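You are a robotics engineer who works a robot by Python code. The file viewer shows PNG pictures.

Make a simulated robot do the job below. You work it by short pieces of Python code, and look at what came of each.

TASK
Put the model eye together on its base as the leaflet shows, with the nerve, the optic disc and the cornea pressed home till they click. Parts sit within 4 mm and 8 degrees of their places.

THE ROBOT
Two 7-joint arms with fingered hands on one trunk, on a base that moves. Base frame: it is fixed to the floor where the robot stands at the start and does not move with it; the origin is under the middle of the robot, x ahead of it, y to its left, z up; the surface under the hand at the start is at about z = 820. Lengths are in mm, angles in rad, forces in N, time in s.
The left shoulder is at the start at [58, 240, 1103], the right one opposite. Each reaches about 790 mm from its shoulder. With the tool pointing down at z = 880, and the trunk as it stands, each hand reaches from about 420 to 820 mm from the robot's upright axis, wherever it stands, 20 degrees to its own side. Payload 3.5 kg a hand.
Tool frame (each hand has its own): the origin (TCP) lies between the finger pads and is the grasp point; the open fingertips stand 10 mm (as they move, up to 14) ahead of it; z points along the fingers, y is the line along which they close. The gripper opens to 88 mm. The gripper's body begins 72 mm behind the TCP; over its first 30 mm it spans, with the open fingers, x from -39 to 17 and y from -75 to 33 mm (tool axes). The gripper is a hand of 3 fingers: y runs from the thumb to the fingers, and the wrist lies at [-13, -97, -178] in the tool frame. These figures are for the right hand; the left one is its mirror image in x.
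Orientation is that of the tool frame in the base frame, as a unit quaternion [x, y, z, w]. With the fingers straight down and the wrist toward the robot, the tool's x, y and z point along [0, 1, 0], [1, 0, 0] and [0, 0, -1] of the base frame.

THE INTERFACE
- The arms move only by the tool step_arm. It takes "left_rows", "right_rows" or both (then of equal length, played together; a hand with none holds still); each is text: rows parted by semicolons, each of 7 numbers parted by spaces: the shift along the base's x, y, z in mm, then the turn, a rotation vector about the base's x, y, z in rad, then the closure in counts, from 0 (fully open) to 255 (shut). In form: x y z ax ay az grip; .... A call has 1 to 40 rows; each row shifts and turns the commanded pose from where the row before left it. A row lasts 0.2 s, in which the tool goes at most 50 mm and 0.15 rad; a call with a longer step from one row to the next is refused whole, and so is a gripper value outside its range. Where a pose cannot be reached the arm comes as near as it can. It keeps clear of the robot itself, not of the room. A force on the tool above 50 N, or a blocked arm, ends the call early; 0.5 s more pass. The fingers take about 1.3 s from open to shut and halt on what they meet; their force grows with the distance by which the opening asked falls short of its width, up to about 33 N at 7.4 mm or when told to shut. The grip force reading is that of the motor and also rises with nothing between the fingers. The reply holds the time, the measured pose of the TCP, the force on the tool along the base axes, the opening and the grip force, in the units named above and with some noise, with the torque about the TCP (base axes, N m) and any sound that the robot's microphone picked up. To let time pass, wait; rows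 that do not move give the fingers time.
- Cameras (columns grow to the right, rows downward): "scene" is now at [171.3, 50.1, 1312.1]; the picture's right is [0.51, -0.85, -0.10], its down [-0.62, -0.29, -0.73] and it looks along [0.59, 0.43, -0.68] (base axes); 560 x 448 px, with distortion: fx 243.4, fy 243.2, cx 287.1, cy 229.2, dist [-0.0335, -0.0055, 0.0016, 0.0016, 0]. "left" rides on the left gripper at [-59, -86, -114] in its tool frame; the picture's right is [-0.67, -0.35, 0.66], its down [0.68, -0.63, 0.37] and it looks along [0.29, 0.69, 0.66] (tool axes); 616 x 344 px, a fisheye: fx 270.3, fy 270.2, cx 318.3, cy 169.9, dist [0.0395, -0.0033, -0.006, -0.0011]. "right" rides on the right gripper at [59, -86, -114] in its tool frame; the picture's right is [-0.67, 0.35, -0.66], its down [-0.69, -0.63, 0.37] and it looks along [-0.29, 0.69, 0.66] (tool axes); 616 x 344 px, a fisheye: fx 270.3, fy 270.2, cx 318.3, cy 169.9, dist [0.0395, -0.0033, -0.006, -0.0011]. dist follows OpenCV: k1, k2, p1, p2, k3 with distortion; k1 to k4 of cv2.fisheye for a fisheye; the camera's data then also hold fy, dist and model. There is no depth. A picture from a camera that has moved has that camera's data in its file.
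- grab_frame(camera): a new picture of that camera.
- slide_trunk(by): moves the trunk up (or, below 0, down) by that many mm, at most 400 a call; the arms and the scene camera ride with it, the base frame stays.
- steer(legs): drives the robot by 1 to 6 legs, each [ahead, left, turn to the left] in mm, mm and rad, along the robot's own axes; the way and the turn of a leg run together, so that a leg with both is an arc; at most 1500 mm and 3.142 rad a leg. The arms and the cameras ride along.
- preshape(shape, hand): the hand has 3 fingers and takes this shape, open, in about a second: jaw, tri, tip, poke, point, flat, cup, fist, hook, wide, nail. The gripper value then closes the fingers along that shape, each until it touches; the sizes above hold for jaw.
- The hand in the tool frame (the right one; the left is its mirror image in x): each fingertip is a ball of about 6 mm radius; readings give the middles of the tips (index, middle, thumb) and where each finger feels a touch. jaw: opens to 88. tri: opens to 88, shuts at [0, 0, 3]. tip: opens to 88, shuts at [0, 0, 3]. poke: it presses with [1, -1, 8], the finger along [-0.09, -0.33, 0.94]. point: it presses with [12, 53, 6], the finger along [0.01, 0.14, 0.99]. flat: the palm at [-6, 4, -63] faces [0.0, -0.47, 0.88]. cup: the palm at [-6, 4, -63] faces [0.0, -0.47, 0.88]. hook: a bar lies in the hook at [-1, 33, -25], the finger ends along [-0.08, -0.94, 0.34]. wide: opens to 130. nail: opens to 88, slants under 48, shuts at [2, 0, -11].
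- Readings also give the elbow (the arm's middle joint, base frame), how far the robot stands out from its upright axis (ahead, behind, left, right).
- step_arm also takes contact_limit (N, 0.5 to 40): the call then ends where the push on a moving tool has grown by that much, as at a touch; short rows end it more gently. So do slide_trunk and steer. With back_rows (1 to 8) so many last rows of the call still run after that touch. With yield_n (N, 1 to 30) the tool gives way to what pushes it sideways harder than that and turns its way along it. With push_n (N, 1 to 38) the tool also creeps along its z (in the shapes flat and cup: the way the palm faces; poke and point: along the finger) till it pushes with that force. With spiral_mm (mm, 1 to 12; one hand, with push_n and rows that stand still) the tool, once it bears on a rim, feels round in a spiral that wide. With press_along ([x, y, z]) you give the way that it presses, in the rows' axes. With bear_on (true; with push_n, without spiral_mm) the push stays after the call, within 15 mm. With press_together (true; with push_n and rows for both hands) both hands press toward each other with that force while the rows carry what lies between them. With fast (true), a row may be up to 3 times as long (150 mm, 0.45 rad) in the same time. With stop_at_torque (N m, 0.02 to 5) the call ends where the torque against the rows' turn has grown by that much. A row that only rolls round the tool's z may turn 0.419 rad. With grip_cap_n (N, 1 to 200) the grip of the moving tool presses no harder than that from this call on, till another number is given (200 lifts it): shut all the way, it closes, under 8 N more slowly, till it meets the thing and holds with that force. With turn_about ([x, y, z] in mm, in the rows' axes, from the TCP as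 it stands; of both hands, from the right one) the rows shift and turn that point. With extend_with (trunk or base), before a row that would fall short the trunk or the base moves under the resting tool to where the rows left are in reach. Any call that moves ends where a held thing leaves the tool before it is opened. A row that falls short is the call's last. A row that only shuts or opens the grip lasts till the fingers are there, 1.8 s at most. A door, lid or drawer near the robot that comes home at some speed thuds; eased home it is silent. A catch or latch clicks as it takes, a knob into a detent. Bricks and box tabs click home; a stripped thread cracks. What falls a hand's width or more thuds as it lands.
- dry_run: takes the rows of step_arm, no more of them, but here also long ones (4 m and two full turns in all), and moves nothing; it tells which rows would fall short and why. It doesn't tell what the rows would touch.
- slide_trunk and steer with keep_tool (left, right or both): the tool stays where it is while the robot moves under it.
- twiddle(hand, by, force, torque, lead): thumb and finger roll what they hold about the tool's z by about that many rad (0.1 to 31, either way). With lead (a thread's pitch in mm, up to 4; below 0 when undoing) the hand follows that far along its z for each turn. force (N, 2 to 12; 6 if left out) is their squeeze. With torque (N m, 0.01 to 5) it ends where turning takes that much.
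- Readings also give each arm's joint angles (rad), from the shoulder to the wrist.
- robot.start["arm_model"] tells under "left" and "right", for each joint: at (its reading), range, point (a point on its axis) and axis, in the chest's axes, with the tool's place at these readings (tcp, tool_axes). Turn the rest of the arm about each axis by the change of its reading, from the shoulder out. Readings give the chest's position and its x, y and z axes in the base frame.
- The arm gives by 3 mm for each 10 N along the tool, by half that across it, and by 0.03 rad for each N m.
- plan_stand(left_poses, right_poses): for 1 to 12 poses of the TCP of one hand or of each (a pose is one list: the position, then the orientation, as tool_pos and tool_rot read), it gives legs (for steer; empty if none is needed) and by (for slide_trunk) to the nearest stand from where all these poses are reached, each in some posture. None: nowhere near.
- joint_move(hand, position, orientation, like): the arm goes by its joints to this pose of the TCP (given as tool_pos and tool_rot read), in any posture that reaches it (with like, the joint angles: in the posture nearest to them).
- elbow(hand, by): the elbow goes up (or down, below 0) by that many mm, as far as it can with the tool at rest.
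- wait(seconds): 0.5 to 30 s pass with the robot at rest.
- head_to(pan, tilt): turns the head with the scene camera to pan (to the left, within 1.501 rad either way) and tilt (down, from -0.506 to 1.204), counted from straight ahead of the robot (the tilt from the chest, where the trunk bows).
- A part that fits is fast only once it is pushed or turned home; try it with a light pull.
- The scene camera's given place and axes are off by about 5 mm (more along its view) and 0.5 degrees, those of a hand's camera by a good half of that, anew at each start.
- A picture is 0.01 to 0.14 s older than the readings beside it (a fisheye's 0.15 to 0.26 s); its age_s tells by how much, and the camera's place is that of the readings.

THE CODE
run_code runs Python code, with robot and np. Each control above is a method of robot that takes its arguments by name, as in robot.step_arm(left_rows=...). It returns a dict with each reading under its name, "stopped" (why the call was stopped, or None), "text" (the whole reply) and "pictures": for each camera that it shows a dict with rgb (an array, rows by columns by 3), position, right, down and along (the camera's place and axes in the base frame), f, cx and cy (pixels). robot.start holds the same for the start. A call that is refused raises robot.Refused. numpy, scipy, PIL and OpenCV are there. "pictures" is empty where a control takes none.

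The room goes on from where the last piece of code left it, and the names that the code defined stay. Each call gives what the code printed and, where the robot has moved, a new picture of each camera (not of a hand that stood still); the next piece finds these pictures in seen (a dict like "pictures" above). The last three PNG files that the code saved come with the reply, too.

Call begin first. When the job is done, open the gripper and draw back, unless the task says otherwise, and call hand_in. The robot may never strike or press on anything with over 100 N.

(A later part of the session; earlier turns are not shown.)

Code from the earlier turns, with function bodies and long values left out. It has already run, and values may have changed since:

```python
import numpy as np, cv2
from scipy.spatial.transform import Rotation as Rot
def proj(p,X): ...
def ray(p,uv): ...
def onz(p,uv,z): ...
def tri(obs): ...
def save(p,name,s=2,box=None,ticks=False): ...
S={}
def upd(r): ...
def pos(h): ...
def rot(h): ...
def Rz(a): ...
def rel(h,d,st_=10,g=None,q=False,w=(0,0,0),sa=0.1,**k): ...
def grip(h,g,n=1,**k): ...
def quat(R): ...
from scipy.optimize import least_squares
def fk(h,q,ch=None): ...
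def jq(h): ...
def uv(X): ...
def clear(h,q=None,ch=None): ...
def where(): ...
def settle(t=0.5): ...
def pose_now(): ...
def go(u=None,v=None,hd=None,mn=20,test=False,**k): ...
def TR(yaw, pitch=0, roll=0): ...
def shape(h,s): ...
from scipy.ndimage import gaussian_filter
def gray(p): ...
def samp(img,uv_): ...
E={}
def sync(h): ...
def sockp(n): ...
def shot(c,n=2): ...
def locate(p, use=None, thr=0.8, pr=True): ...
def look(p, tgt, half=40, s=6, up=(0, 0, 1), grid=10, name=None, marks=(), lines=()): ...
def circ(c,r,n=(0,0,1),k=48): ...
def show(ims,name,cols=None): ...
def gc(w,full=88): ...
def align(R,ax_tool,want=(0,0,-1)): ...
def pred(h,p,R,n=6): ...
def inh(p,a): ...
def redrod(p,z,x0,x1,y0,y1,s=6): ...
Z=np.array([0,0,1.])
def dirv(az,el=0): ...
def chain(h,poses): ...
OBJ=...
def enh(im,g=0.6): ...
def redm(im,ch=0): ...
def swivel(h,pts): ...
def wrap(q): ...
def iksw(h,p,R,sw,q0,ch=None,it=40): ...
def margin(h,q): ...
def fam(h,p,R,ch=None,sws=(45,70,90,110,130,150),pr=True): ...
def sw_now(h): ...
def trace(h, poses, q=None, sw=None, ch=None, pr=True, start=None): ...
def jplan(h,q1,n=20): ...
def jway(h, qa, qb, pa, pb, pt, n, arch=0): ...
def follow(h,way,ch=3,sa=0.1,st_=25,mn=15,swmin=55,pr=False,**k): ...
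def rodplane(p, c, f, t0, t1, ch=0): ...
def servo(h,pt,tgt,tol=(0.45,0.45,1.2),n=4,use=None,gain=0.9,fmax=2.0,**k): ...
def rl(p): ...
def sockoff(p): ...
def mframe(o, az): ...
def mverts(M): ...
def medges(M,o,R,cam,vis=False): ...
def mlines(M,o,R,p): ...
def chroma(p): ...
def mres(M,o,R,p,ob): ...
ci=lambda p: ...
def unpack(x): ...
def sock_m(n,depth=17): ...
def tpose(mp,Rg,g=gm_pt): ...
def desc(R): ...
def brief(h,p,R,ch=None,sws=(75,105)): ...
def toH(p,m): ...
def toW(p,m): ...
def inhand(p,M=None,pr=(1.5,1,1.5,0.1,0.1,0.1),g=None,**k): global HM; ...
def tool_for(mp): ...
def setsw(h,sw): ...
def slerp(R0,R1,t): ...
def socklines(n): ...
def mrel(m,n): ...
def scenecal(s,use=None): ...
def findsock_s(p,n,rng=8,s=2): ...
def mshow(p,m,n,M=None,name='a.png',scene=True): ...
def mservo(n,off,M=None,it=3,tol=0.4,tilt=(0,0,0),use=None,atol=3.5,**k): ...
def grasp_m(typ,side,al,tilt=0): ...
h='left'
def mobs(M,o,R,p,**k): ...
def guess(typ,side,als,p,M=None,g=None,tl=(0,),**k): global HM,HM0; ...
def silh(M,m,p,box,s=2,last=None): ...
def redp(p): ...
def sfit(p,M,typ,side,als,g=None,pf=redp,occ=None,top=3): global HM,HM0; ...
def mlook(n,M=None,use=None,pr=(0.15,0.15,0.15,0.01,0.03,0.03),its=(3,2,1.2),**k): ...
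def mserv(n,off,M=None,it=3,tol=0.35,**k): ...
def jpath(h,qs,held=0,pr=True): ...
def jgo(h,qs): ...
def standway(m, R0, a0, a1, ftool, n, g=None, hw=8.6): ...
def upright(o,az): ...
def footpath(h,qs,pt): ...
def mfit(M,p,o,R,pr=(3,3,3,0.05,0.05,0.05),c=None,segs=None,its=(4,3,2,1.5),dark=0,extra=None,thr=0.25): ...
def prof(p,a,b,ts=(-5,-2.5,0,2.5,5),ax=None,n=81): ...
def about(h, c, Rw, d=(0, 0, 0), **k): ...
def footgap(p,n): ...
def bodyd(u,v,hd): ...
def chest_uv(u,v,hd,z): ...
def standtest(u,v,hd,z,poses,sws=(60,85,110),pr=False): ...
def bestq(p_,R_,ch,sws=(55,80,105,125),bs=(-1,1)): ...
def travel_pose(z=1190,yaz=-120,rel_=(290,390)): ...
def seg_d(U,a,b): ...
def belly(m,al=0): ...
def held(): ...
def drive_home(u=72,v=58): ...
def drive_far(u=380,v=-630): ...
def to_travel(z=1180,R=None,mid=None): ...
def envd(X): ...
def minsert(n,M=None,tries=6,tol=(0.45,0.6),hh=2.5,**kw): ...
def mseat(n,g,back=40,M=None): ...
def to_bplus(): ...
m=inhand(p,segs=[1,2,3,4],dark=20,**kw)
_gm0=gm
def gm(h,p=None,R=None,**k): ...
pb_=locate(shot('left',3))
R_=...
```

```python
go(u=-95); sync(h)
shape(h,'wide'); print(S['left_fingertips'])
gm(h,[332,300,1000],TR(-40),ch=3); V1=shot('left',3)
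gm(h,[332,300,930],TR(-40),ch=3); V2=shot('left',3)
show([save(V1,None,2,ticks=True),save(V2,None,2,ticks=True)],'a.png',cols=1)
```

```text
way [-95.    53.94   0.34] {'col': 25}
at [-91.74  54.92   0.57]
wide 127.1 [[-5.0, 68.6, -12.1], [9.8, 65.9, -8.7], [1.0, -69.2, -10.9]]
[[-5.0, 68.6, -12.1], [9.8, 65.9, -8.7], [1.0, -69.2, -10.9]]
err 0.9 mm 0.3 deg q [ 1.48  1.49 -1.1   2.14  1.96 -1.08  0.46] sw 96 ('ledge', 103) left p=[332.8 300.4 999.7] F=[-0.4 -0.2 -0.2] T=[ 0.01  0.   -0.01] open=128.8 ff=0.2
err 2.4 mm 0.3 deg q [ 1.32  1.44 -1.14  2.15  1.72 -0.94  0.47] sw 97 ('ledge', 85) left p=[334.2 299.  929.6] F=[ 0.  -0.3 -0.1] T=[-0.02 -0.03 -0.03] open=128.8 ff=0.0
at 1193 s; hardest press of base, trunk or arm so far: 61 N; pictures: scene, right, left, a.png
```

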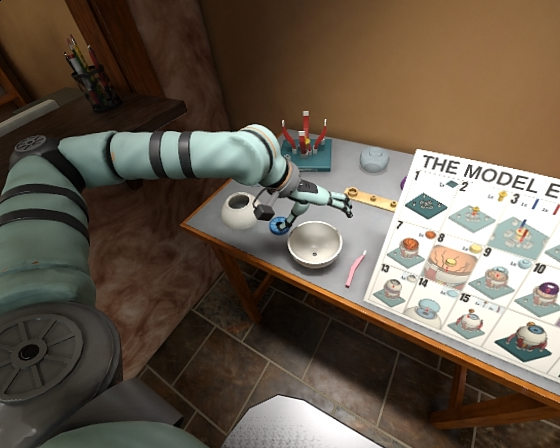

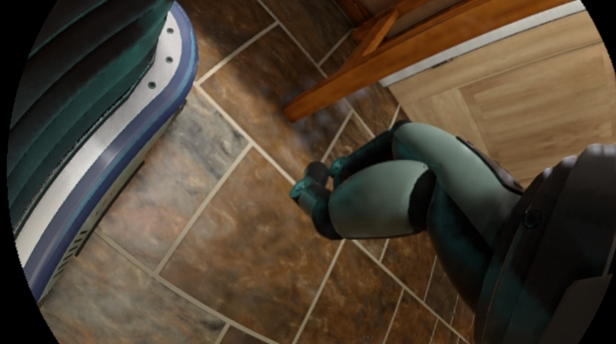

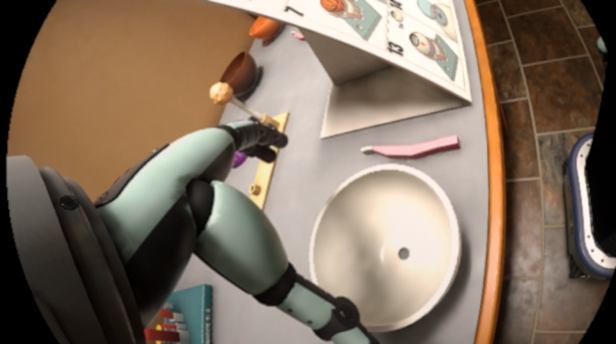

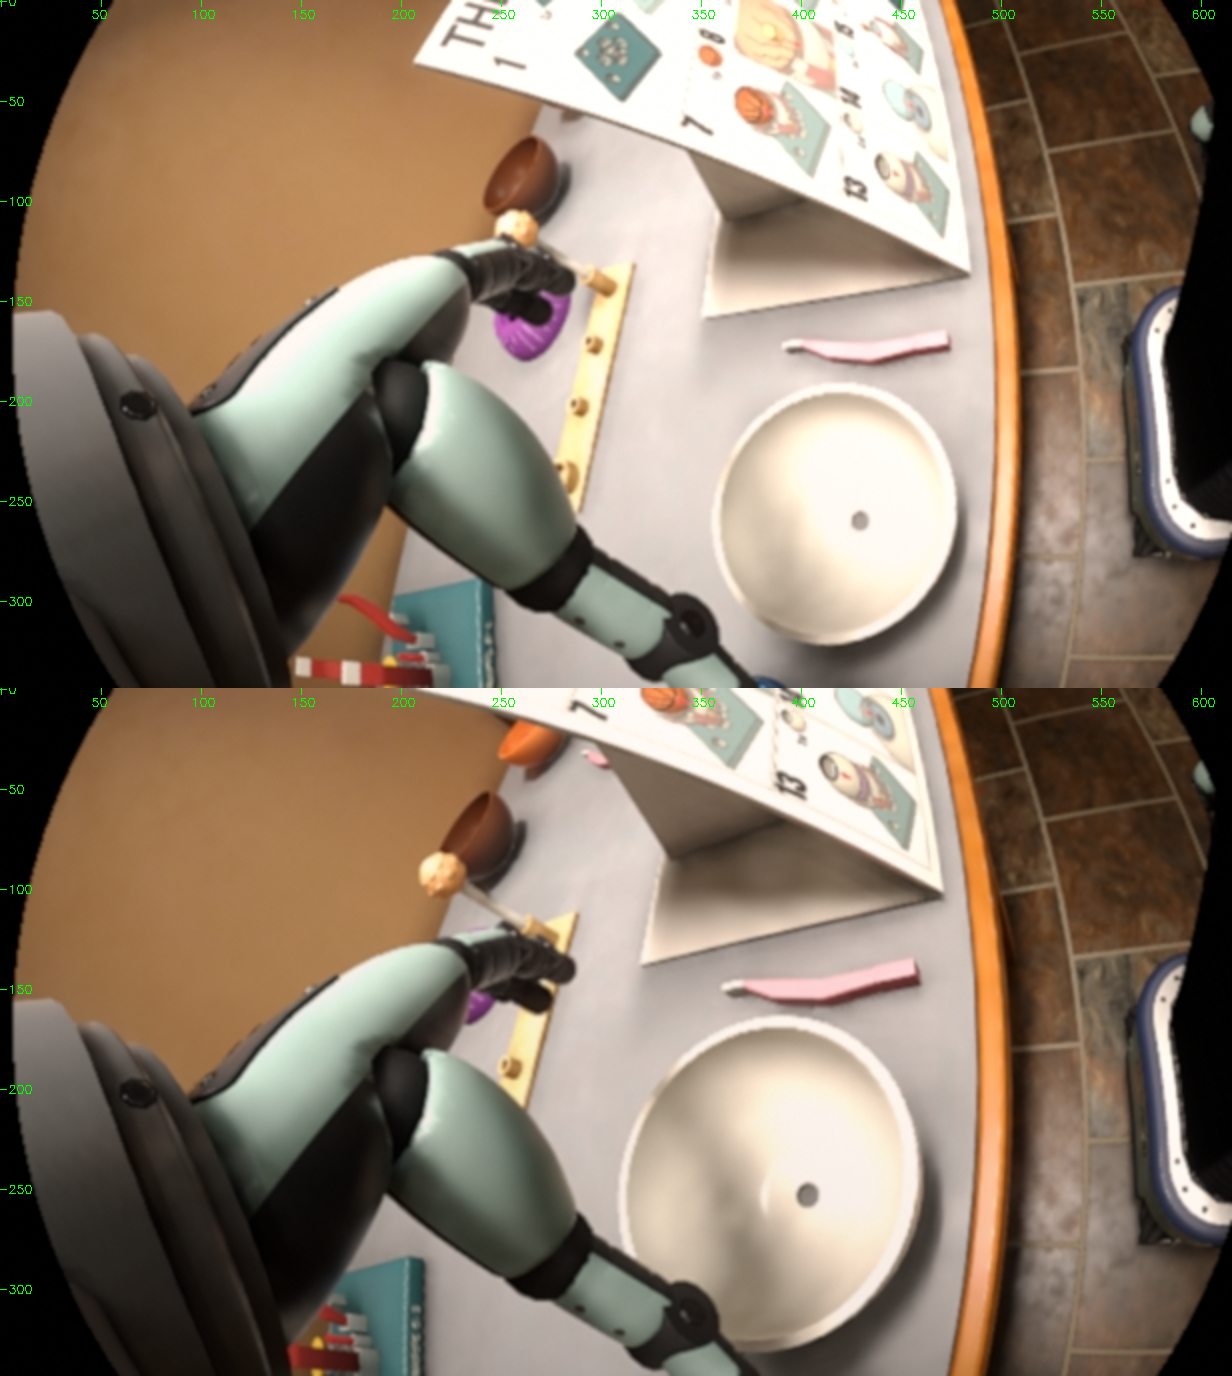

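```python
def cobs(p,c,r,n=(0,0,1),rng=3,k=72,sign=0,chan=None,arc=None,occ=None,minc=4,sig=0.4):
    # edge points near a circle; sign=+1: brighter outward, -1: darker outward, 0: either
    n=np.array(n,float); n/=np.linalg.norm(n); a=np.array([1.,0,0]); a-=n*(a@n); a/=np.linalg.norm(a); b=np.cross(n,a)
    img=p['rgb'].astype(np.float32); img=img if chan is None else chan(img)[...,None]; s=np.arange(-rng-1.5,rng+1.51,0.1); out=[]; H,W=img.shape[:2]
    for t in np.arange(k)*360/k:
        if arc is not None and not any((t-a0)%360<=(a1-a0) for a0,a1 in arc): continue
        e=np.cos(np.radians(t))*a+np.sin(np.radians(t))*b; X=np.array(c)+r*e; tg=np.cross(n,e); v=X-p['position']; m=np.cross(tg,v); m/=np.linalg.norm(m)
        if m@e<0: m=-m
        U=proj(p,X+s[:,None]*m)
        if U.min()<2 or U[:,0].max()>W-3 or U[:,1].max()>H-3: continue
        if occ is not None and cv2.pointPolygonTest(occ,tuple(float(x) for x in U[len(s)//2]),True)>-3: continue
        y=samp(img,U[None]).reshape(len(s),-1); d=gaussian_filter(y,(sig*10,0),order=(1,0))*10
        g=np.linalg.norm(d,axis=1)/np.sqrt(d.shape[1]) if sign==0 else sign*d.mean(1); j=15+np.argmax(g[15:-15])
        if g[j]<minc or j in(15,len(s)-16): continue
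        out.append((p['position'],ray(p,U[j]),U[j]))
    return out
def cres(ob,c,r,n=(0,0,1)):
    n=np.array(n,float); n=n/np.linalg.norm(n); O=np.array([o[0] for o in ob]); D=np.array([o[1] for o in ob])
    X=O+D*(((c-O)@n)/(D@n))[:,None]; e=X-c; rr=np.linalg.norm(e,axis=1); e/=rr[:,None]; tg=np.cross(n,e); m=np.cross(tg,D); m/=np.linalg.norm(m,axis=1)[:,None]
    return (rr-r)*np.abs((m*e).sum(1))
def cfit(ps,c,r,free='xyzr',n=(0,0,1),its=(4,2,1.2),pr=True,prior=None,**k):
    x=np.r_[c,r,0,0].astype(float); idx=['xyzrab'.index(f) for f in free]; n0=np.array(n,float); N=lambda x:n0+[x[4],x[5],0]; x00=x.copy()
    for rng in its:
        ob=sum([cobs(p,x[:3],x[3],N(x),rng,**k) for p in ps],[])
        def f(y):
            z=x.copy(); z[idx]=y; r_=cres(ob,z[:3],z[3],N(z))/0.3
            return r_ if prior is None else np.r_[r_,(y-x00[idx])/np.array(prior)]
        s=least_squares(f,x[idx],loss='cauchy',x_scale=[1 if i<4 else .02 for i in idx]); x[idx]=s.x
    res=cres(ob,x[:3],x[3],N(x))
    if pr: print('cfit c',x[:3],'r %.2f'%x[3],'tilt',np.degrees(x[4:]),'n',len(ob),'med %.2f'%np.median(abs(res)))
    cfit.ob=ob
    return x[:3],x[3],N(x)/np.linalg.norm(N(x))
X,e=tri([(V1,(430,260)),(V2,(403.8,253.3))]); print(X,e, onz(V1,(430,260),826),onz(V2,(403.8,253.3),826))
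ch_=onz(V2,(403.8,253.3),826)
hole=cfit([V1,V2],ch_,5.2,free='xyr',its=(2,1),sign=1)
rim=cfit([V1,V2],[ch_[0],ch_[1],880],60,its=(6,3,1.5),sign=-1)
rin=cfit([V1,V2],rim[0],rim[1]-3.5,free='r',its=(1.5,1),sign=1,minc=2)
show([look(V,rim[0],75,4,up=(1,0,0),lines=[circ(*rim),circ(*rin),circ(*hole)]) for V in(V1,V2)],'a.png')
```

```text
[329.34 299.66 833.81] [0.1 0.1] [332.1  299.41 826.  ] [333.   299.51 826.  ]
cfit c [333.24 299.5  826.  ] r 5.14 tilt [0. 0.] n 143 med 0.20
cfit c [332.37 299.46 879.84] r 60.09 tilt [0. 0.] n 123 med 0.30
cfit c [332.37 299.46 879.84] r 55.38 tilt [0. 0.] n 116 med 0.21
at 1193 s; hardest press of base, trunk or arm so far: 61 N; pictures: a.png
```

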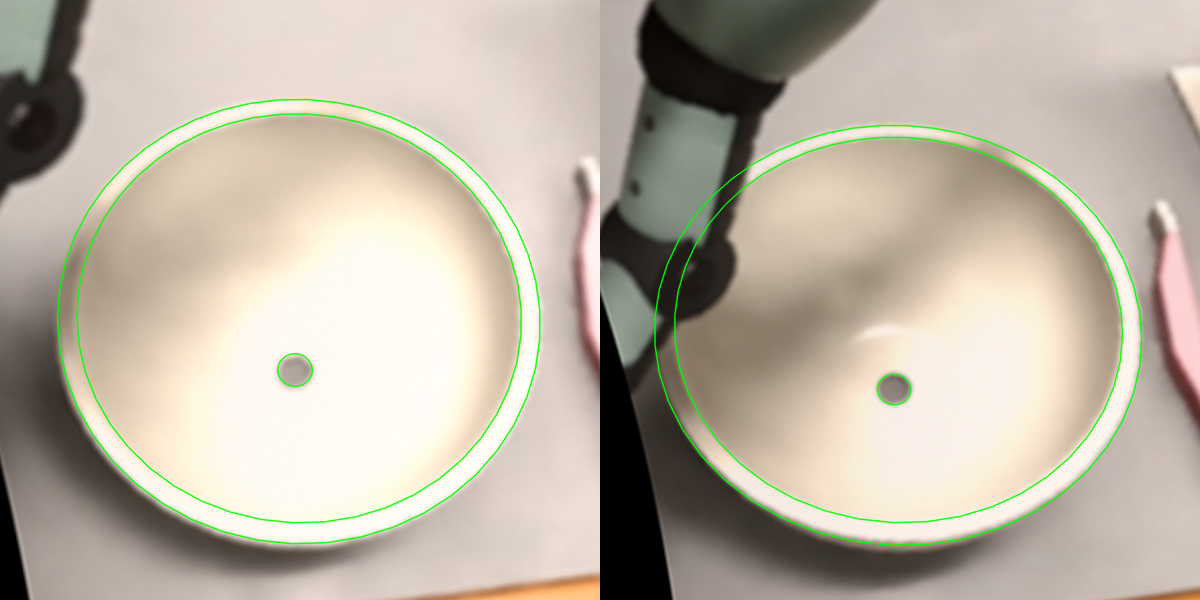

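```python
Rb=TR(-40); cb=np.array([332.4,299.5,879.8])
def tcp_for(c,R,ct): return np.array(c)-R@np.array(ct,float)
ct=np.array([1.0,-1.2,-18.])   # rim centre in the tool frame when gripped
gm(h,tcp_for(cb,Rb,ct)+[0,0,24],Rb,st_=12,q=True)
for i in range(3):
    p=shot('left',2); c_=cfit([p],cb,60,free='xy',its=(3,1.5),sign=-1)[0]; e=p['tR'].T@(c_-p['tp']); print('rim centre in tool',e,S['left_fingertips'])
    d=p['tR']@np.r_[e[:2]-ct[:2],0]
    if np.linalg.norm(d)<0.7: break
    rel(h,d,q=True)
r=rel(h,[0,0,-(e[2]-ct[2])],st_=2.5,contact_limit=1.5)
p=shot('left',2); c_=cfit([p],c_,60,free='xy',its=(3,1.5),sign=-1)[0]; print(p['tR'].T@(c_-p['tp']),S['left_touch'])
```

```text
cfit c [332.24 300.15 879.8 ] r 60.00 tilt [0. 0.] n 42 med 0.11
rim centre in tool [ 1.14 -2.45  5.82] [[-5.5, 71.2, -11.2], [9.1, 71.2, -11.2], [-0.6, -71.3, -12.3]]
cfit c [331.55 300.4  879.8 ] r 60.00 tilt [0. 0.] n 42 med 0.11
rim centre in tool [ 0.64 -0.55  5.67] [[-5.5, 71.2, -11.2], [9.1, 71.2, -11.2], [-0.6, -71.3, -12.3]]
cfit c [332.28 299.92 879.8 ] r 60.00 tilt [0. 0.] n 41 med 0.19
rim centre in tool [ 0.82 -1.79  4.6 ] [[-5.5, 71.2, -11.2], [9.1, 71.2, -11.2], [-0.6, -71.3, -12.3]]
left p=[331.5 299.  863. ] F=[-0.5  0.2  0.5] T=[0.03 0.07 0.  ] open=128.8 ff=0.1
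cfit c [330.06 300.23 879.8 ] r 60.00 tilt [0. 0.] n 46 med 0.35
[  0.11  -1.84 -17.11] [None, None, [-1.8, -61.8, -12.1]]
at 1200 s; hardest press of base, trunk or arm so far: 61 N; pictures: scene, left
```

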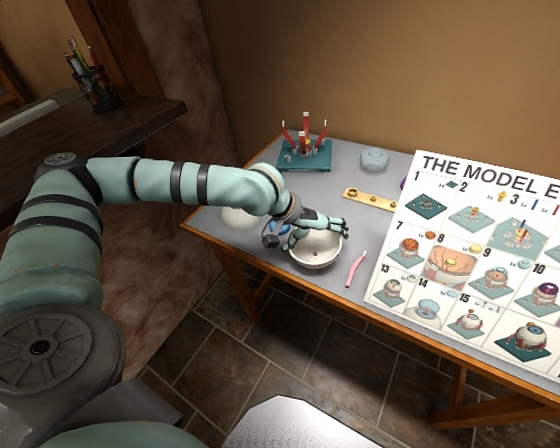

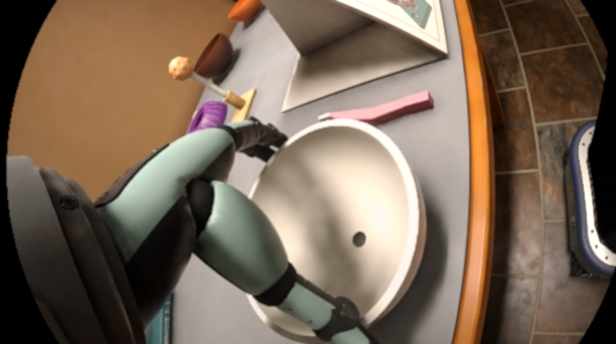

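```python
grip(h,255,n=2,grip_cap_n=8); print(S['left_touch'],S['left_fingertips'])
rel(h,[0,0,15],st_=3); settle(1.0); print(S['left_touch'],S['left_fingertips'],S['left_mean force'])
p=shot('left',3)
OCW=np.array([(0,100),(225,120),(260,115),(290,140),(275,165),(240,180),(275,225),(295,262),(335,292),(360,300),(380,344),(0,344)],np.float32)
c0=inh(p,[0,-1,-17]); rim=cfit([p],c0,60,free='xyzab',its=(4,2,1.2),sign=-1,occ=OCW,prior=[3,3,3,.1,.1]); hole=cfit([p],rim[0]-rim[2]*54,5.3,n=rim[2],free='xy',its=(4,2,1),sign=1)
print('tool frame',p['tR'].T@(rim[0]-p['tp']),p['tR'].T@(hole[0]-p['tp']))
show([look(p,rim[0],75,4,up=(1,0,0),lines=[circ(*rim),circ(rim[0],55.6,rim[2]),circ(*hole)])],'a.png')
```

```text
left p=[331.6 298.7 863. ] F=[-0.2 -0.5  1.6] T=[0.   0.03 0.02] open=119.8 ff=5.1
[[-5.5, 56.3, -16.6], [8.1, 52.6, -2.0], [-1.7, -61.6, -11.4]] [[-5.2, 62.2, -7.1], [9.2, 58.1, -0.8], [0.0, -70.2, -12.9]]
left p=[333.  299.2 873.1] F=[-0.2 -0.3 -0.4] T=[-0.01  0.02  0.01] open=102.0 ff=0.1 STOP:stopped in row 5 (left hand): the held thing left the tool; the commanded pose is now the measured one
[[-5.5, 56.3, -16.6], [8.1, 52.6, -2.0], [-1.7, -61.6, -11.4]] [[-4.0, 58.5, -2.7], [8.5, 37.7, 3.0], [0.8, -45.9, 2.0]] [0.29, -0.49, -0.15]
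cfit c [332.18 298.63 892.95] r 60.00 tilt [-0.97 -4.06] n 8 med 0.06
cfit c [334.32 301.71 839.09] r 5.30 tilt [0. 0.] n 11 med 0.23
tool frame [ -1.04   0.16 -19.4 ] [ 2.67  0.05 34.46]
at 1205 s; hardest press of base, trunk or arm so far: 61 N; pictures: scene, left, a.png
```

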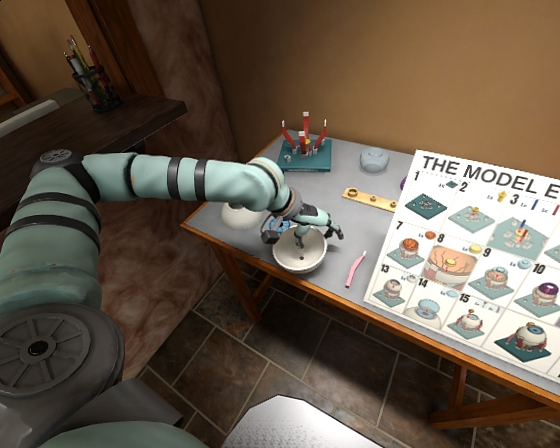

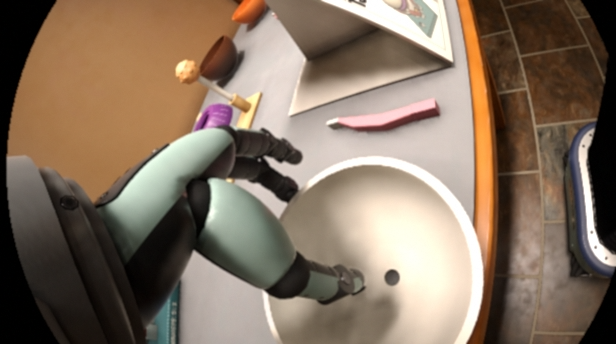

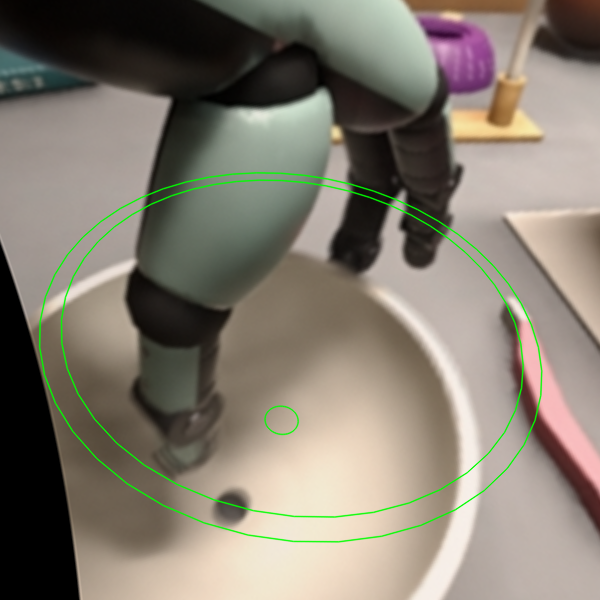

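```python
grip(h,50,grip_cap_n=200); rel(h,[0,0,60],st_=10)
p=shot('left',3); V3=p
rim=cfit([p],[312,316,879.8],60,free='xy',its=(8,4,2,1.2),sign=-1); print(uv(rim[0]))
show([look(p,rim[0],75,4,up=(1,0,0),lines=[circ(*rim)])],'a.png')
```

```text
left p=[332.9 299.2 873. ] F=[ 0.  -0.3  0.2] T=[-0.03  0.02  0.  ] open=105.8 ff=0.0
left p=[332.2 300.1 933.9] F=[ 0.3  1.3 -0.6] T=[-0.02  0.02 -0.01] open=105.2 ff=0.1
cfit c [306.82 317.25 879.8 ] r 60.00 tilt [0. 0.] n 3 med 0.12
[352.65 265.37 879.8 ]
at 1211 s; hardest press of base, trunk or arm so far: 61 N; pictures: scene, left, a.png
```

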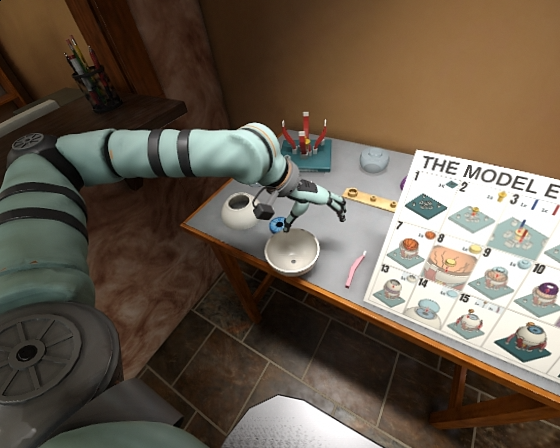

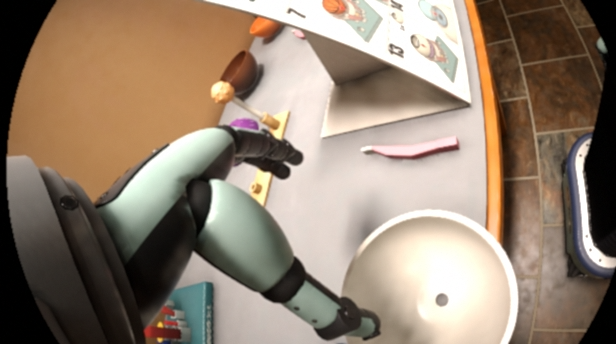

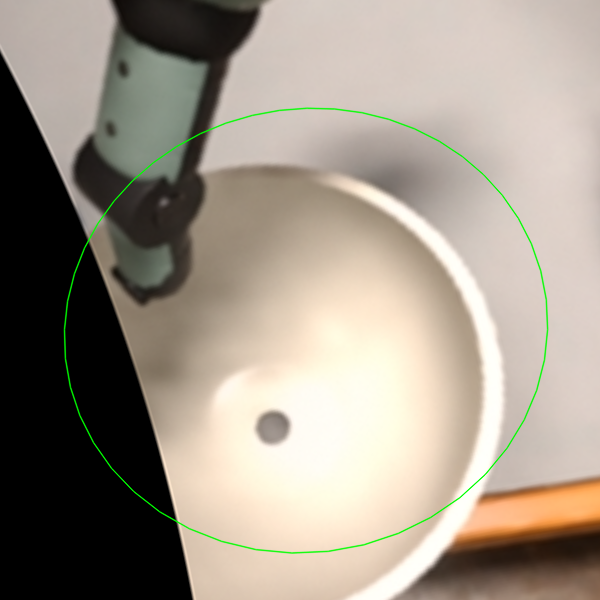

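```python
c0=onz(p,(441.5,299.5),826); print(c0,uv(c0))
shape(h,'jaw'); grip(h,gc(26))
gm(h,pos(h)+[0,0,10],q=True); p=shot('left',3)
rim=cfit([p],[c0[0],c0[1],879.8],60,free='xy',its=(4,2,1.2),sign=-1); cb=rim[0]; print(uv(cb))
def rimgrip(c,az,depth=10,Rm=58,pitch=-8,pj=(1.0,-1.0,3.0)):
    R=TR(az,pitch); pt=np.array(c)+dirv(az)*np.sqrt(Rm**2-depth**2)-depth*Z; return pt-R@np.array(pj),R
tB,RB=rimgrip(cb,-30); print(tB); brief(h,tB,RB,sws=(95,))
show([look(p,rim[0],75,4,up=(1,0,0),lines=[circ(*rim)])],'a.png')
```

```text
[288.85 329.81 826.  ] [336.86 280.59 826.  ]
jaw 80.6 [[-5.0, 50.3, 2.1], [9.1, 49.5, 2.6], [0.2, -50.6, 1.1]]
left p=[332.1 300.  933.7] F=[ 0.4 -0.1  0.9] T=[0.01 0.01 0.04] open=22.5 ff=0.1
cfit c [287.78 329.1  879.8 ] r 60.00 tilt [0. 0.] n 33 med 0.08
[335.69 280.06 879.8 ]
[337.97 298.97 872.63]
y az -30 z az 150 el -82
    b-1 sw95 [ 1.26  1.28 -1.18  2.08  1.54 -1.12  0.79] m 0.43 ('sclera1', 60)
at 1214 s; hardest press of base, trunk or arm so far: 61 N; pictures: scene, left, a.png
```

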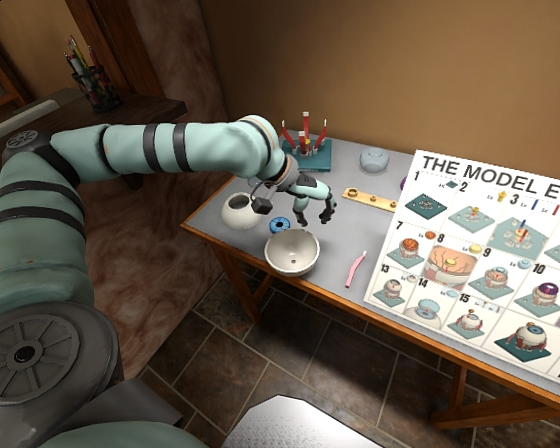

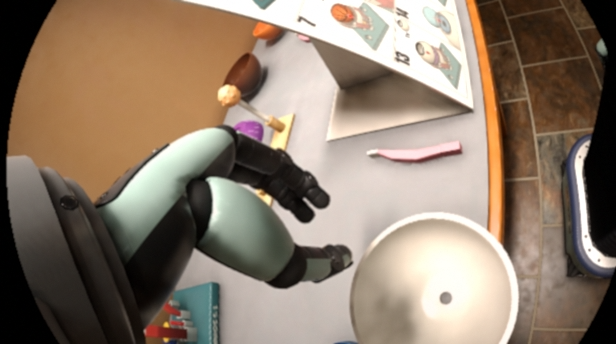

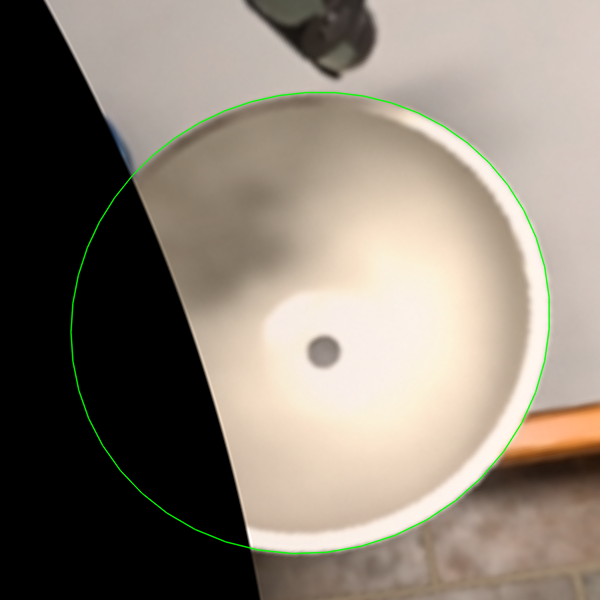

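```python
OBJ['sclera1']=(list(cb[:2]),62,880)
gm(h,tB+[0,0,24],RB,st_=12,q=True); settle(0.5)
p=shot('left',2); c_=cfit([p],cb,60,free='xy',its=(3,1.5),sign=-1)[0]; tB,RB=rimgrip(c_,-30,depth=11)
r=rel(h,tB-p['tp'],st_=2.5,contact_limit=1.5)
grip(h,255,n=2,grip_cap_n=6); grip(h,255,n=2,grip_cap_n=18); print(S['left_touch'],S['left_fingertips'])
p=shot('left',2); OCJ=np.array([(0,100),(235,120),(290,165),(335,205),(348,235),(348,252),(325,264),(300,272),(280,282),(245,272),(190,240),(140,344),(0,344)],np.float32)
rim=cfit([p],c_,60,free='xyzab',its=(3,1.5),sign=-1,occ=OCJ,prior=[3,3,3,.1,.1])
rel(h,[50,-10,0.5],st_=5,contact_limit=4); p=shot('left',2); print(S['left_touch'])
rim=cfit([p],rim[0]+[50,-10,0],60,free='xyzab',its=(5,3,1.5),sign=-1,occ=OCJ,prior=[3,3,3,.1,.1])
show([look(p,rim[0],75,4,up=(1,0,0),lines=[circ(*rim)])],'a.png')
```

```text
cfit c [286.75 330.   879.8 ] r 60.00 tilt [0. 0.] n 31 med 0.13
left p=[336.2 300.8 869. ] F=[ 0.1  0.4 -0.8] T=[-0.02 -0.02  0.  ] open=24.7 ff=0.1
left p=[336.2 300.8 869.1] F=[-0.3 -0.4 -0.3] T=[0.01 0.02 0.01] open=0.2 ff=6.3
left p=[336.3 300.8 869.4] F=[ 0.3  0.6 -0.9] T=[-0.04  0.   -0.02] open=0.2 ff=18.0
[[-2.8, 0.4, 3.7], [7.9, -0.1, 1.9], [-0.1, -1.6, 2.2]] [[-4.0, 2.3, 3.3], [8.8, 3.7, 1.3], [1.8, -4.6, 1.9]]
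cfit c [288.78 330.76 879.39] r 60.00 tilt [0.37 0.64] n 24 med 0.02
left p=[386.5 290.6 869.1] F=[-0.9 -0.3 -0.5] T=[-0.02 -0.06  0.02] open=0.2 ff=18.3
[[-5.4, 0.4, 3.1], [7.6, 0.4, 2.0], [-1.6, -2.3, 2.2]]
cfit c [338.58 319.96 876.23] r 60.00 tilt [0.49 3.43] n 25 med 0.02
at 1225 s; hardest press of base, trunk or arm so far: 61 N; pictures: scene, left, a.png
```

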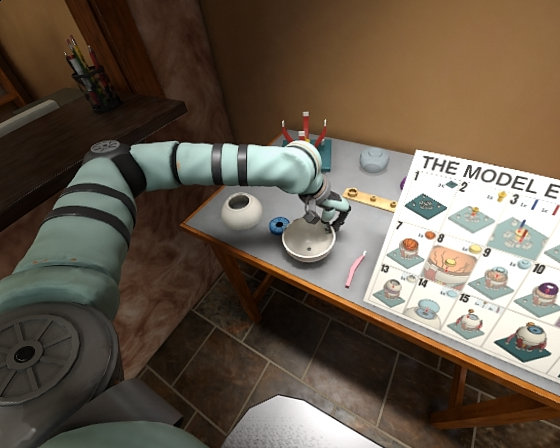

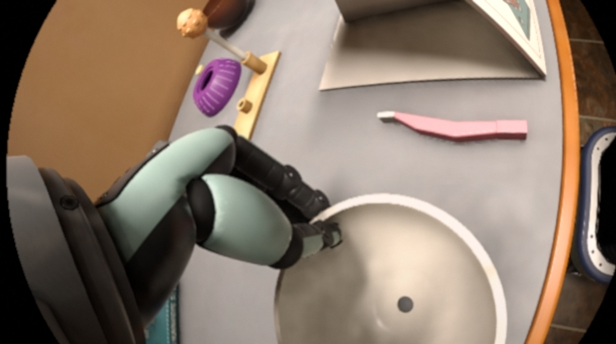

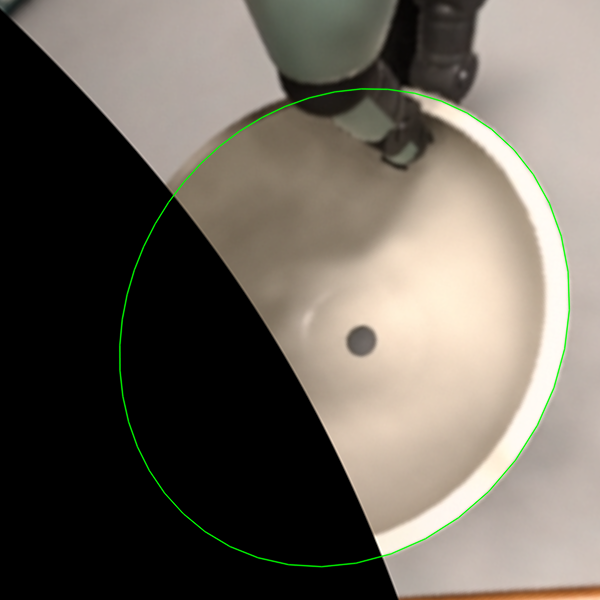

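```python
def rfit(p,circs,H,piv,prior=(0.6,0.6,0.6,.15,.15,.15),its=(5,3,1.5),occ=None,pr=True):
    # circs: (height over the origin, radius, kw); H=(origin,axis) in the tool frame; turns about piv (tool frame)
    piv=np.array(piv,float); prior=np.array(prior,float)
    def pose(x):
        Rr=Rot.from_rotvec(x[3:]).as_matrix(); return piv+x[:3]+Rr@(H[0]-piv),Rr@H[1]
    def W(x): o,a=pose(x); return p['tp']+p['tR']@o,p['tR']@a
    x=np.zeros(6); rb=lambda r:np.sign(r)*np.sqrt(np.log1p(r*r))
    for rng in its:
        o,a=W(x); obs=[cobs(p,o+a*z,r,a,min(rng,kw.get('rmax',99)),occ=occ,**{k:v for k,v in kw.items() if k!='rmax'}) for z,r,kw in circs]
        def f(x):
            o,a=W(x); return np.concatenate([x/prior]+[rb(cres(ob,o+a*z,r,a)/0.35) for ob,(z,r,_) in zip(obs,circs) if ob])
        x=least_squares(f,x,x_scale=prior).x
    o,a=W(x)
    if pr: print('rfit n',[len(b) for b in obs],'med',[round(float(np.median(abs(cres(ob,o+a*z,r,a)))),2) for ob,(z,r,_) in zip(obs,circs) if ob],'shift',x[:3],'rot',np.degrees(x[3:]),'| origin',o,'tilt',np.degrees(a[:2]))
    return pose(x),(o,a)
def clines(circs,w): return [circ(w[0]+w[1]*z,r,w[1]) for z,r,_ in circs]
SCL=[(57.1,60,dict(sign=-1,k=120)),(57.1,55.5,dict(sign=1,k=72,rmax=1.5,minc=3)),(3.0,5.3,dict(sign=1,k=36,rmax=3.5))]
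def hole_uv(p,u0,r=14,dark=True):
    g=gaussian_filter(gray(p),2.0)-gaussian_filter(gray(p),7.0); u0=np.round(u0).astype(int); w=g[max(0,u0[1]-r):u0[1]+r,u0[0]-r:u0[0]+r]; j=np.unravel_index((w if dark else -w).argmin(),w.shape); return np.array([u0[0]-r+j[1],max(0,u0[1]-r)+j[0]])
o0=np.array([338,320,822.7]); HB=(p['tR'].T@(o0-p['tp']),p['tR'].T@Z); PIV=np.array([1,-1,2.5])
HB,w=rfit(p,SCL,HB,PIV,prior=(1,1,1,.02,.02,.05),occ=OCJ); HB0=HB
rel(h,[0,0,20],st_=3); settle(1.0); print(S['left_touch'],S['left_mean force'])
p=shot('left',3); HB,w=rfit(p,SCL,HB,PIV,its=(8,5,3,1.5),occ=OCJ)
show([look(p,w[0]+w[1]*50,75,4,up=(1,0,0),lines=clines(SCL,w))],'a.png')
```

```text
rfit n [37, 26, 36] med [0.09, 0.17, 0.09] shift [0.1  0.75 0.66] rot [-0.76  0.64  0.19] | origin [339.51 320.1  821.22] tilt [-0.96 -0.14]
left p=[385.1 291.8 890.9] F=[-0.2 -0.6 -1.4] T=[-0.02 -0.07  0.  ] open=0.2 ff=18.2
[[-4.8, -0.5, 3.9], [7.8, -1.0, 1.6], [-1.6, -2.8, 2.3]] [-0.16, 0.21, -0.71]
rfit n [40, 31, 8] med [0.09, 0.12, 0.81] shift [-0.06 -0.76 -0.57] rot [-9.92  3.94 -0.96] | origin [347.26 319.31 834.46] tilt [-11.47   1.33]
at 1229 s; hardest press of base, trunk or arm so far: 61 N; pictures: scene, left, a.png
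```

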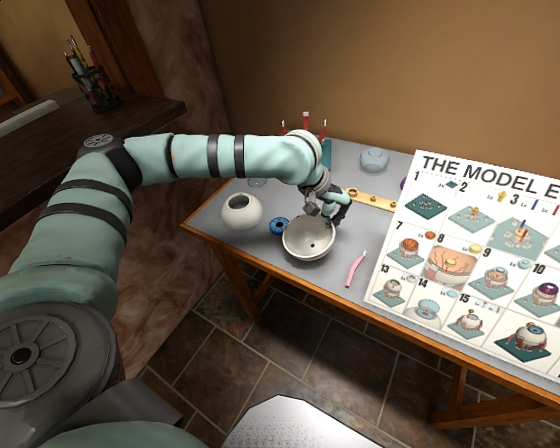

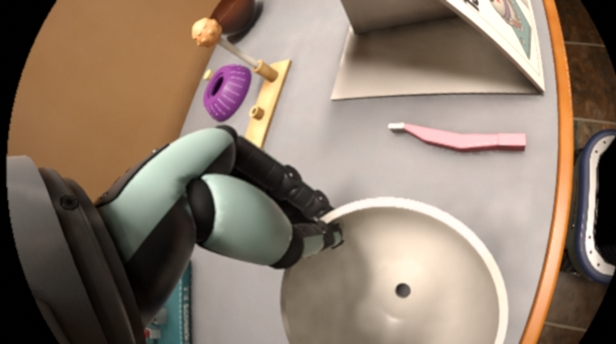

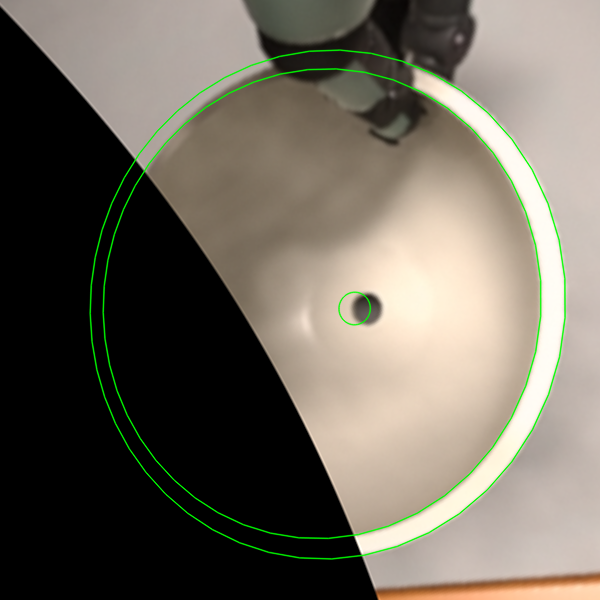

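```python
def hole_uv(p,u0,r=22,dark=True,s=(3.0,8.0)):
    g=gray(p); g=gaussian_filter(g,s[0])-gaussian_filter(g,s[1]); g=g if dark else -g; u0=np.round(u0).astype(int); y0=max(0,u0[1]-r); x0=u0[0]-r
    w=g[y0:u0[1]+r,x0:u0[0]+r]; j=np.unravel_index(w.argmin(),w.shape); return np.array([x0+j[1],y0+j[0]],float)
def prefit(p,H,piv,hz,uv_):
    # turn about the pivot so that the hole lies on its ray
    piv=np.array(piv,float)
    def pose(x): Rr=Rot.from_rotvec(x).as_matrix(); return piv+Rr@(H[0]-piv),Rr@H[1]
    f=lambda x:np.r_[x/0.1,(proj(p,inh(p,pose(x)[0]+pose(x)[1]*hz))-uv_)/0.5]
    return pose(least_squares(f,np.zeros(3),x_scale=0.1).x)
def bowl(p,circs,hole=True,dark=True,**k):
    global HB
    if hole: HB=prefit(p,HB,PIV,circs[-1][0],hole_uv(p,proj(p,inh(p,HB[0]+HB[1]*circs[-1][0])),dark=dark))
    HB,w=rfit(p,circs,HB,PIV,occ=OCJ,**{**dict(prior=(0.4,0.4,0.4,.1,.1,.1),its=(4,2.5,1.5)),**k}); return w
for i in range(3):
    p=shot('left',2); w=bowl(p,SCL); settle(2)
grip(h,255,n=2,grip_cap_n=28); p=shot('left',2); w=bowl(p,SCL); print(S['left_touch'])
show([look(p,w[0]+w[1]*50,75,4,up=(1,0,0),lines=clines(SCL,w))],'a.png')
```

```text
rfit n [39, 27, 36] med [0.1, 0.1, 0.22] shift [0.01 0.28 0.29] rot [ 1.67 -1.74  1.58] | origin [347.14 315.4  832.66] tilt [-11.13   5.22]
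rfit n [39, 27, 36] med [0.1, 0.11, 0.21] shift [0.   0.1  0.18] rot [ 1.48 -0.53 -0.37] | origin [346.93 315.59 832.56] tilt [-10.97   5.08]
rfit n [39, 27, 36] med [0.1, 0.1, 0.19] shift [0.   0.06 0.22] rot [ 1.5  -0.6   0.29] | origin [347.08 315.94 832.4 ] tilt [-10.78   5.27]
left p=[385.2 291.8 890.8] F=[ 0.4  0.5 -0.7] T=[ 0.   -0.07  0.01] open=0.2 ff=28.2
rfit n [40, 25, 36] med [0.1, 0.1, 0.22] shift [0.   0.24 0.01] rot [ 1.69  0.98 -2.82] | origin [345.22 315.36 833.73] tilt [-10.04   3.09]
[[-4.6, -0.2, 4.0], [9.2, -0.7, 1.9], [-0.3, -1.5, 2.2]]
at 1238 s; hardest press of base, trunk or arm so far: 61 N; pictures: scene, a.png
```

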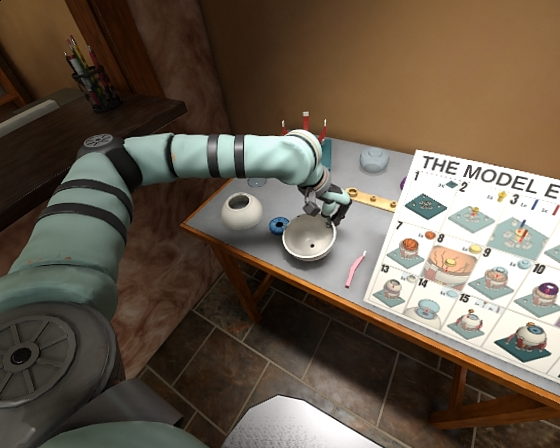

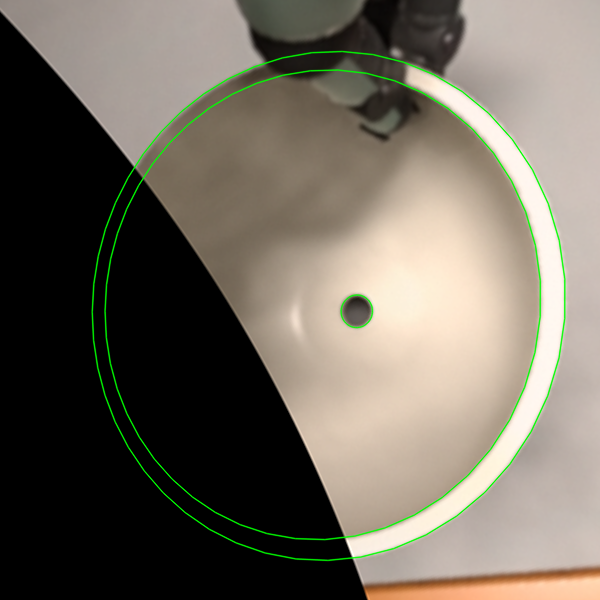

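```python
def bowl_tool(o,yaz,H=None):
    # tool pose that holds the part level with its origin at o
    H=HB if H is None else H; R=align(TR(yaz),H[1],Z); a=np.degrees(np.arctan2(R[1,1],R[0,1])); R=Rz(yaz-a)@R
    return np.array(o,float)-R@H[0],R
t_,R_=bowl_tool([360,330,845],-30); gm(h,t_,R_,sa=0.04,st_=8); p=shot('left',2); w=bowl(p,SCL)
C0=sockp('c')
for s_ in((75,58,0,1122),(75,120,0,1122),(75,120,0,1160)):
    ch=chest_uv(*s_)
    for yaz in(-15,-105):
        for zz in(884.5,965):
            t_,R_=bowl_tool([C0[0],C0[1],zz],yaz); print(s_,yaz,zz,bestq(t_,R_,ch,sws=(70,90,110),bs=(-1,)))
```

```text
err 1.3 mm 0.1 deg q [ 1.5   1.07 -1.29  1.65  1.92 -1.33  0.61] sw 96 ('leaf', 96) left p=[409.7 302.5 892.3] F=[ 1.1  0.  -0.7] T=[-0.05 -0.08 -0.01] open=0.2 ff=28.3
rfit n [40, 24, 36] med [0.1, 0.1, 0.2] shift [ 0.    0.07 -0.02] rot [-0.76 -0.78  0.2 ] | origin [359.3  329.69 844.5 ] tilt [-0.08  0.22]
(75, 58, 0, 1122) -15 884.5 (-999,)
(75, 58, 0, 1122) -15 965 (-999,)
(75, 58, 0, 1122) -105 884.5 (-999,)
(75, 58, 0, 1122) -105 965 (-999,)
(75, 120, 0, 1122) -15 884.5 (-999,)
(75, 120, 0, 1122) -15 965 (-999,)
(75, 120, 0, 1122) -105 884.5 (-999,)
(75, 120, 0, 1122) -105 965 (-999,)
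(75, 120, 0, 1160) -15 884.5 (-999,)
(75, 120, 0, 1160) -15 965 (-999,)
(75, 120, 0, 1160) -105 884.5 (-999,)
(75, 120, 0, 1160) -105 965 (-999,)
at 1240 s; hardest press of base, trunk or arm so far: 61 N; pictures: scene, left
```

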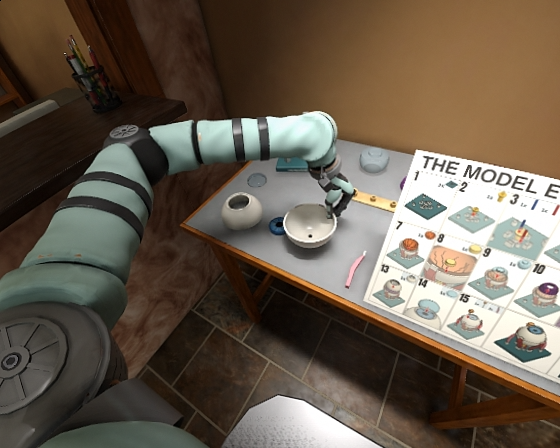

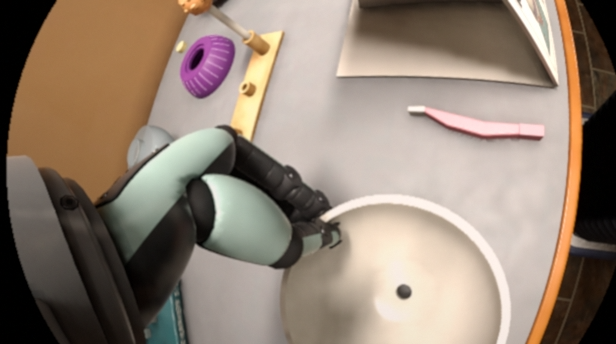

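```python
q=jq(h).copy()
for q4 in(0.03,0.3,0.5,0.7,1.0):
    q[3]=q4; pts=fk(h,q)[2]; print(q4,np.linalg.norm(pts[5]-pts[1]).round(),end='; ')
print('wrist in tool',rot(h).T@(fk(h,jq(h))[2][5]-pos(h)))
for s_ in((75,58,0,1122),(75,150,0,1122),(50,150,-15,1122),(35,200,-30,1122)):
    ch=chest_uv(*s_); sh=fk(h,jq(h),ch)[2][1]; print(s_,bodyd(*s_[:3]),'shoulder',sh,uv(sh))
    for yaz in(-15,-105):
        t_,R_=bowl_tool([C0[0],C0[1],930],yaz); wr=t_+R_@[13,-97,-178]; print('   ',yaz,wr,np.linalg.norm(wr-sh).round())
print(robot.plan_stand(left_poses=[list(map(float,bowl_tool([C0[0],C0[1],930],-105)[0]))+quat(bowl_tool([C0[0],C0[1],930],-105)[1])])['text'])
```

```text
0.03 588.0; 0.3 589.0; 0.5 583.0; 0.7 571.0; 1.0 543.0; wrist in tool [   9.46  -99.09 -178.65]
(75, 58, 0, 1122) {'col': 17, 'legs': 148, 'wall': 539} shoulder [ 113.    312.58 1130.69] [ 160.49  291.07 1130.69]
    -15 [ 687.81  574.64 1176.73] 633.0
    -105 [ 678.1   534.17 1176.73] 609.0
(75, 150, 0, 1122) {'col': 20, 'legs': 181, 'wall': 542} shoulder [  98.62  403.45 1130.69] [ 160.49  383.07 1130.69]
    -15 [ 687.81  574.64 1176.73] 615.0
    -105 [ 678.1   534.17 1176.73] 596.0
(50, 150, -15, 1122) {'col': 23, 'legs': 203, 'wall': 512} shoulder [ 135.33  378.82 1130.69] [ 192.9   353.   1130.69]
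    -15 [ 687.81  574.64 1176.73] 588.0
    -105 [ 678.1   534.17 1176.73] 566.0
(35, 200, -30, 1122) {'col': 24, 'legs': 236, 'wall': 423} shoulder [ 166.65  389.95 1130.69] [ 225.57  359.1  1130.69]
    -15 [ 687.81  574.64 1176.73] 555.0
    -105 [ 678.1   534.17 1176.73] 533.0
legs: [[300.0, 75.0, 0.0]]
by: 0.0
at 1240 s; hardest press of base, trunk or arm so far: 61 N; pictures: scene
```

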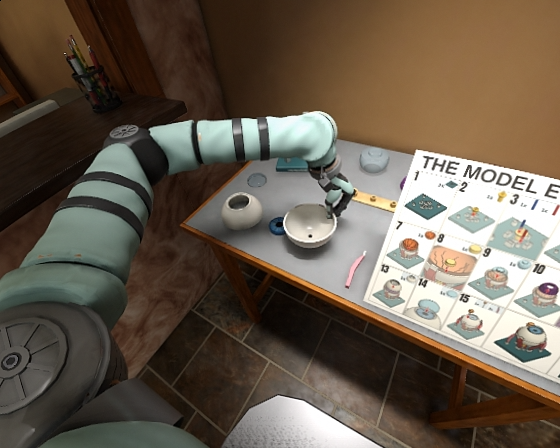

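```python
OBJ.pop('sclera1')
t_,R_=bowl_tool([380,330,930],-25); gm(h,t_,R_,q=True)
go(u=-20,v=200); sync(h); where()
def turn_keep(dh):
    a=pose_now(); q=jq(h); sw=sw_now(h); p_,R_=pos(h),rot(h); z=S['chest position'][2]
    for t in np.linspace(0,1,7)[1:]:
        ch=chest_uv(a[0],a[1],a[2]+dh*t,z); q,e=iksw(h,p_,R_,sw,q,ch); c=min(clear(h,q,ch).items(),key=lambda x:x[1]); b=bodyd(a[0],a[1],a[2]+dh*t); cr=min(clear('right',None,ch).values())
        if e>0.01 or margin(h,q).min()<0.25 or c[1]<30 or min(b.values())<20 or cr<40: raise Exception('turn: %s %s %s %s %s'%(q,e,c,b,cr))
    r=upd(robot.steer(legs=[[0,0,float(np.radians(dh))]],keep_tool='left')); print(r['stopped'],pose_now(),pos(h)-p_); sync(h)
turn_keep(-30-pose_now()[2]); where()
upd(robot.head_to(pan=0.6,tilt=1.2)); s=shot('scene',1); save(s,'a.png',2)
```

```text
way [-20.   200.     0.57] {'lledge': 58}
at [-17.2  201.57   0.52]
robot uv [-17.2  201.57] hd 0.5 chest [-21.7, 203.7, 1109.8] [0.184, 0.0324, 0.9824] out [624.0, 253.0, 477.0, 340.0] trunk [-190.0, 265.0]
left uv [545.42 386.37 976.  ] elb [ 311.07  614.93 1171.  ] [ 1.7   1.08 -1.31  1.55  2.12 -1.49  0.69] {'ledge': 55, 'lwall': 255, 'bwall': 311, 'door': 827, 'leaf': 232, 'easel': 339, 'table': 233, 'sclera2': 203, 'vit': 280, 'cil': 357, 'gland': 312, 'eye': 223, 'm270': 209, 'm0': 249, 'chor': 502, 'ret': 651, 'm90': 196, 'm180': 146}
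right uv [  36.16 -107.98  396.3 ] elb [-126.96  -57.56  857.3 ] [-0.5   0.08 -0.01  1.12 -0.06  0.02  0.08] {'ledge': 654, 'lwall': 903, 'bwall': 776, 'door': 794, 'leaf': 306, 'easel': 331, 'table': 293, 'sclera2': 567, 'vit': 688, 'cil': 616, 'gland': 512, 'eye': 789, 'm270': 773, 'm0': 848, 'chor': 653, 'ret': 666, 'm90': 804, 'm180': 724}
None [-16.35 200.52 -30.31] [ 2.8 -6.   0.2]
robot uv [-16.35 200.52] hd -30.3 chest [-24.1, 188.5, 1111.7] [0.1727, -0.0666, 0.9827] out [456.0, 252.0, 591.0, 340.0] trunk [-190.0, 265.0]
left uv [547.25 380.01 976.2 ] elb [ 317.72  608.3  1217.  ] [ 1.42  2.04 -1.32  2.02  2.17 -1.26  0.62] {'ledge': 100, 'lwall': 258, 'bwall': 310, 'door': 822, 'leaf': 228, 'easel': 336, 'table': 235, 'sclera2': 207, 'vit': 279, 'cil': 355, 'gland': 308, 'eye': 224, 'm270': 209, 'm0': 250, 'chor': 499, 'ret': 647, 'm90': 199, 'm180': 148}
right uv [-130.86  -91.16  395.4 ] elb [-244.74   33.07  856.7 ] [-0.5   0.08 -0.01  1.12 -0.06  0.02  0.08] {'ledge': 601, 'lwall': 831, 'bwall': 909, 'door': 911, 'leaf': 424, 'easel': 462, 'table': 406, 'sclera2': 639, 'vit': 810, 'cil': 740, 'gland': 639, 'eye': 897, 'm270': 887, 'm0': 959, 'chor': 781, 'ret': 792, 'm90': 908, 'm180': 832}
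at 1250 s; hardest press of base, trunk or arm so far: 61 N; pictures: scene, right, left, a.png
```

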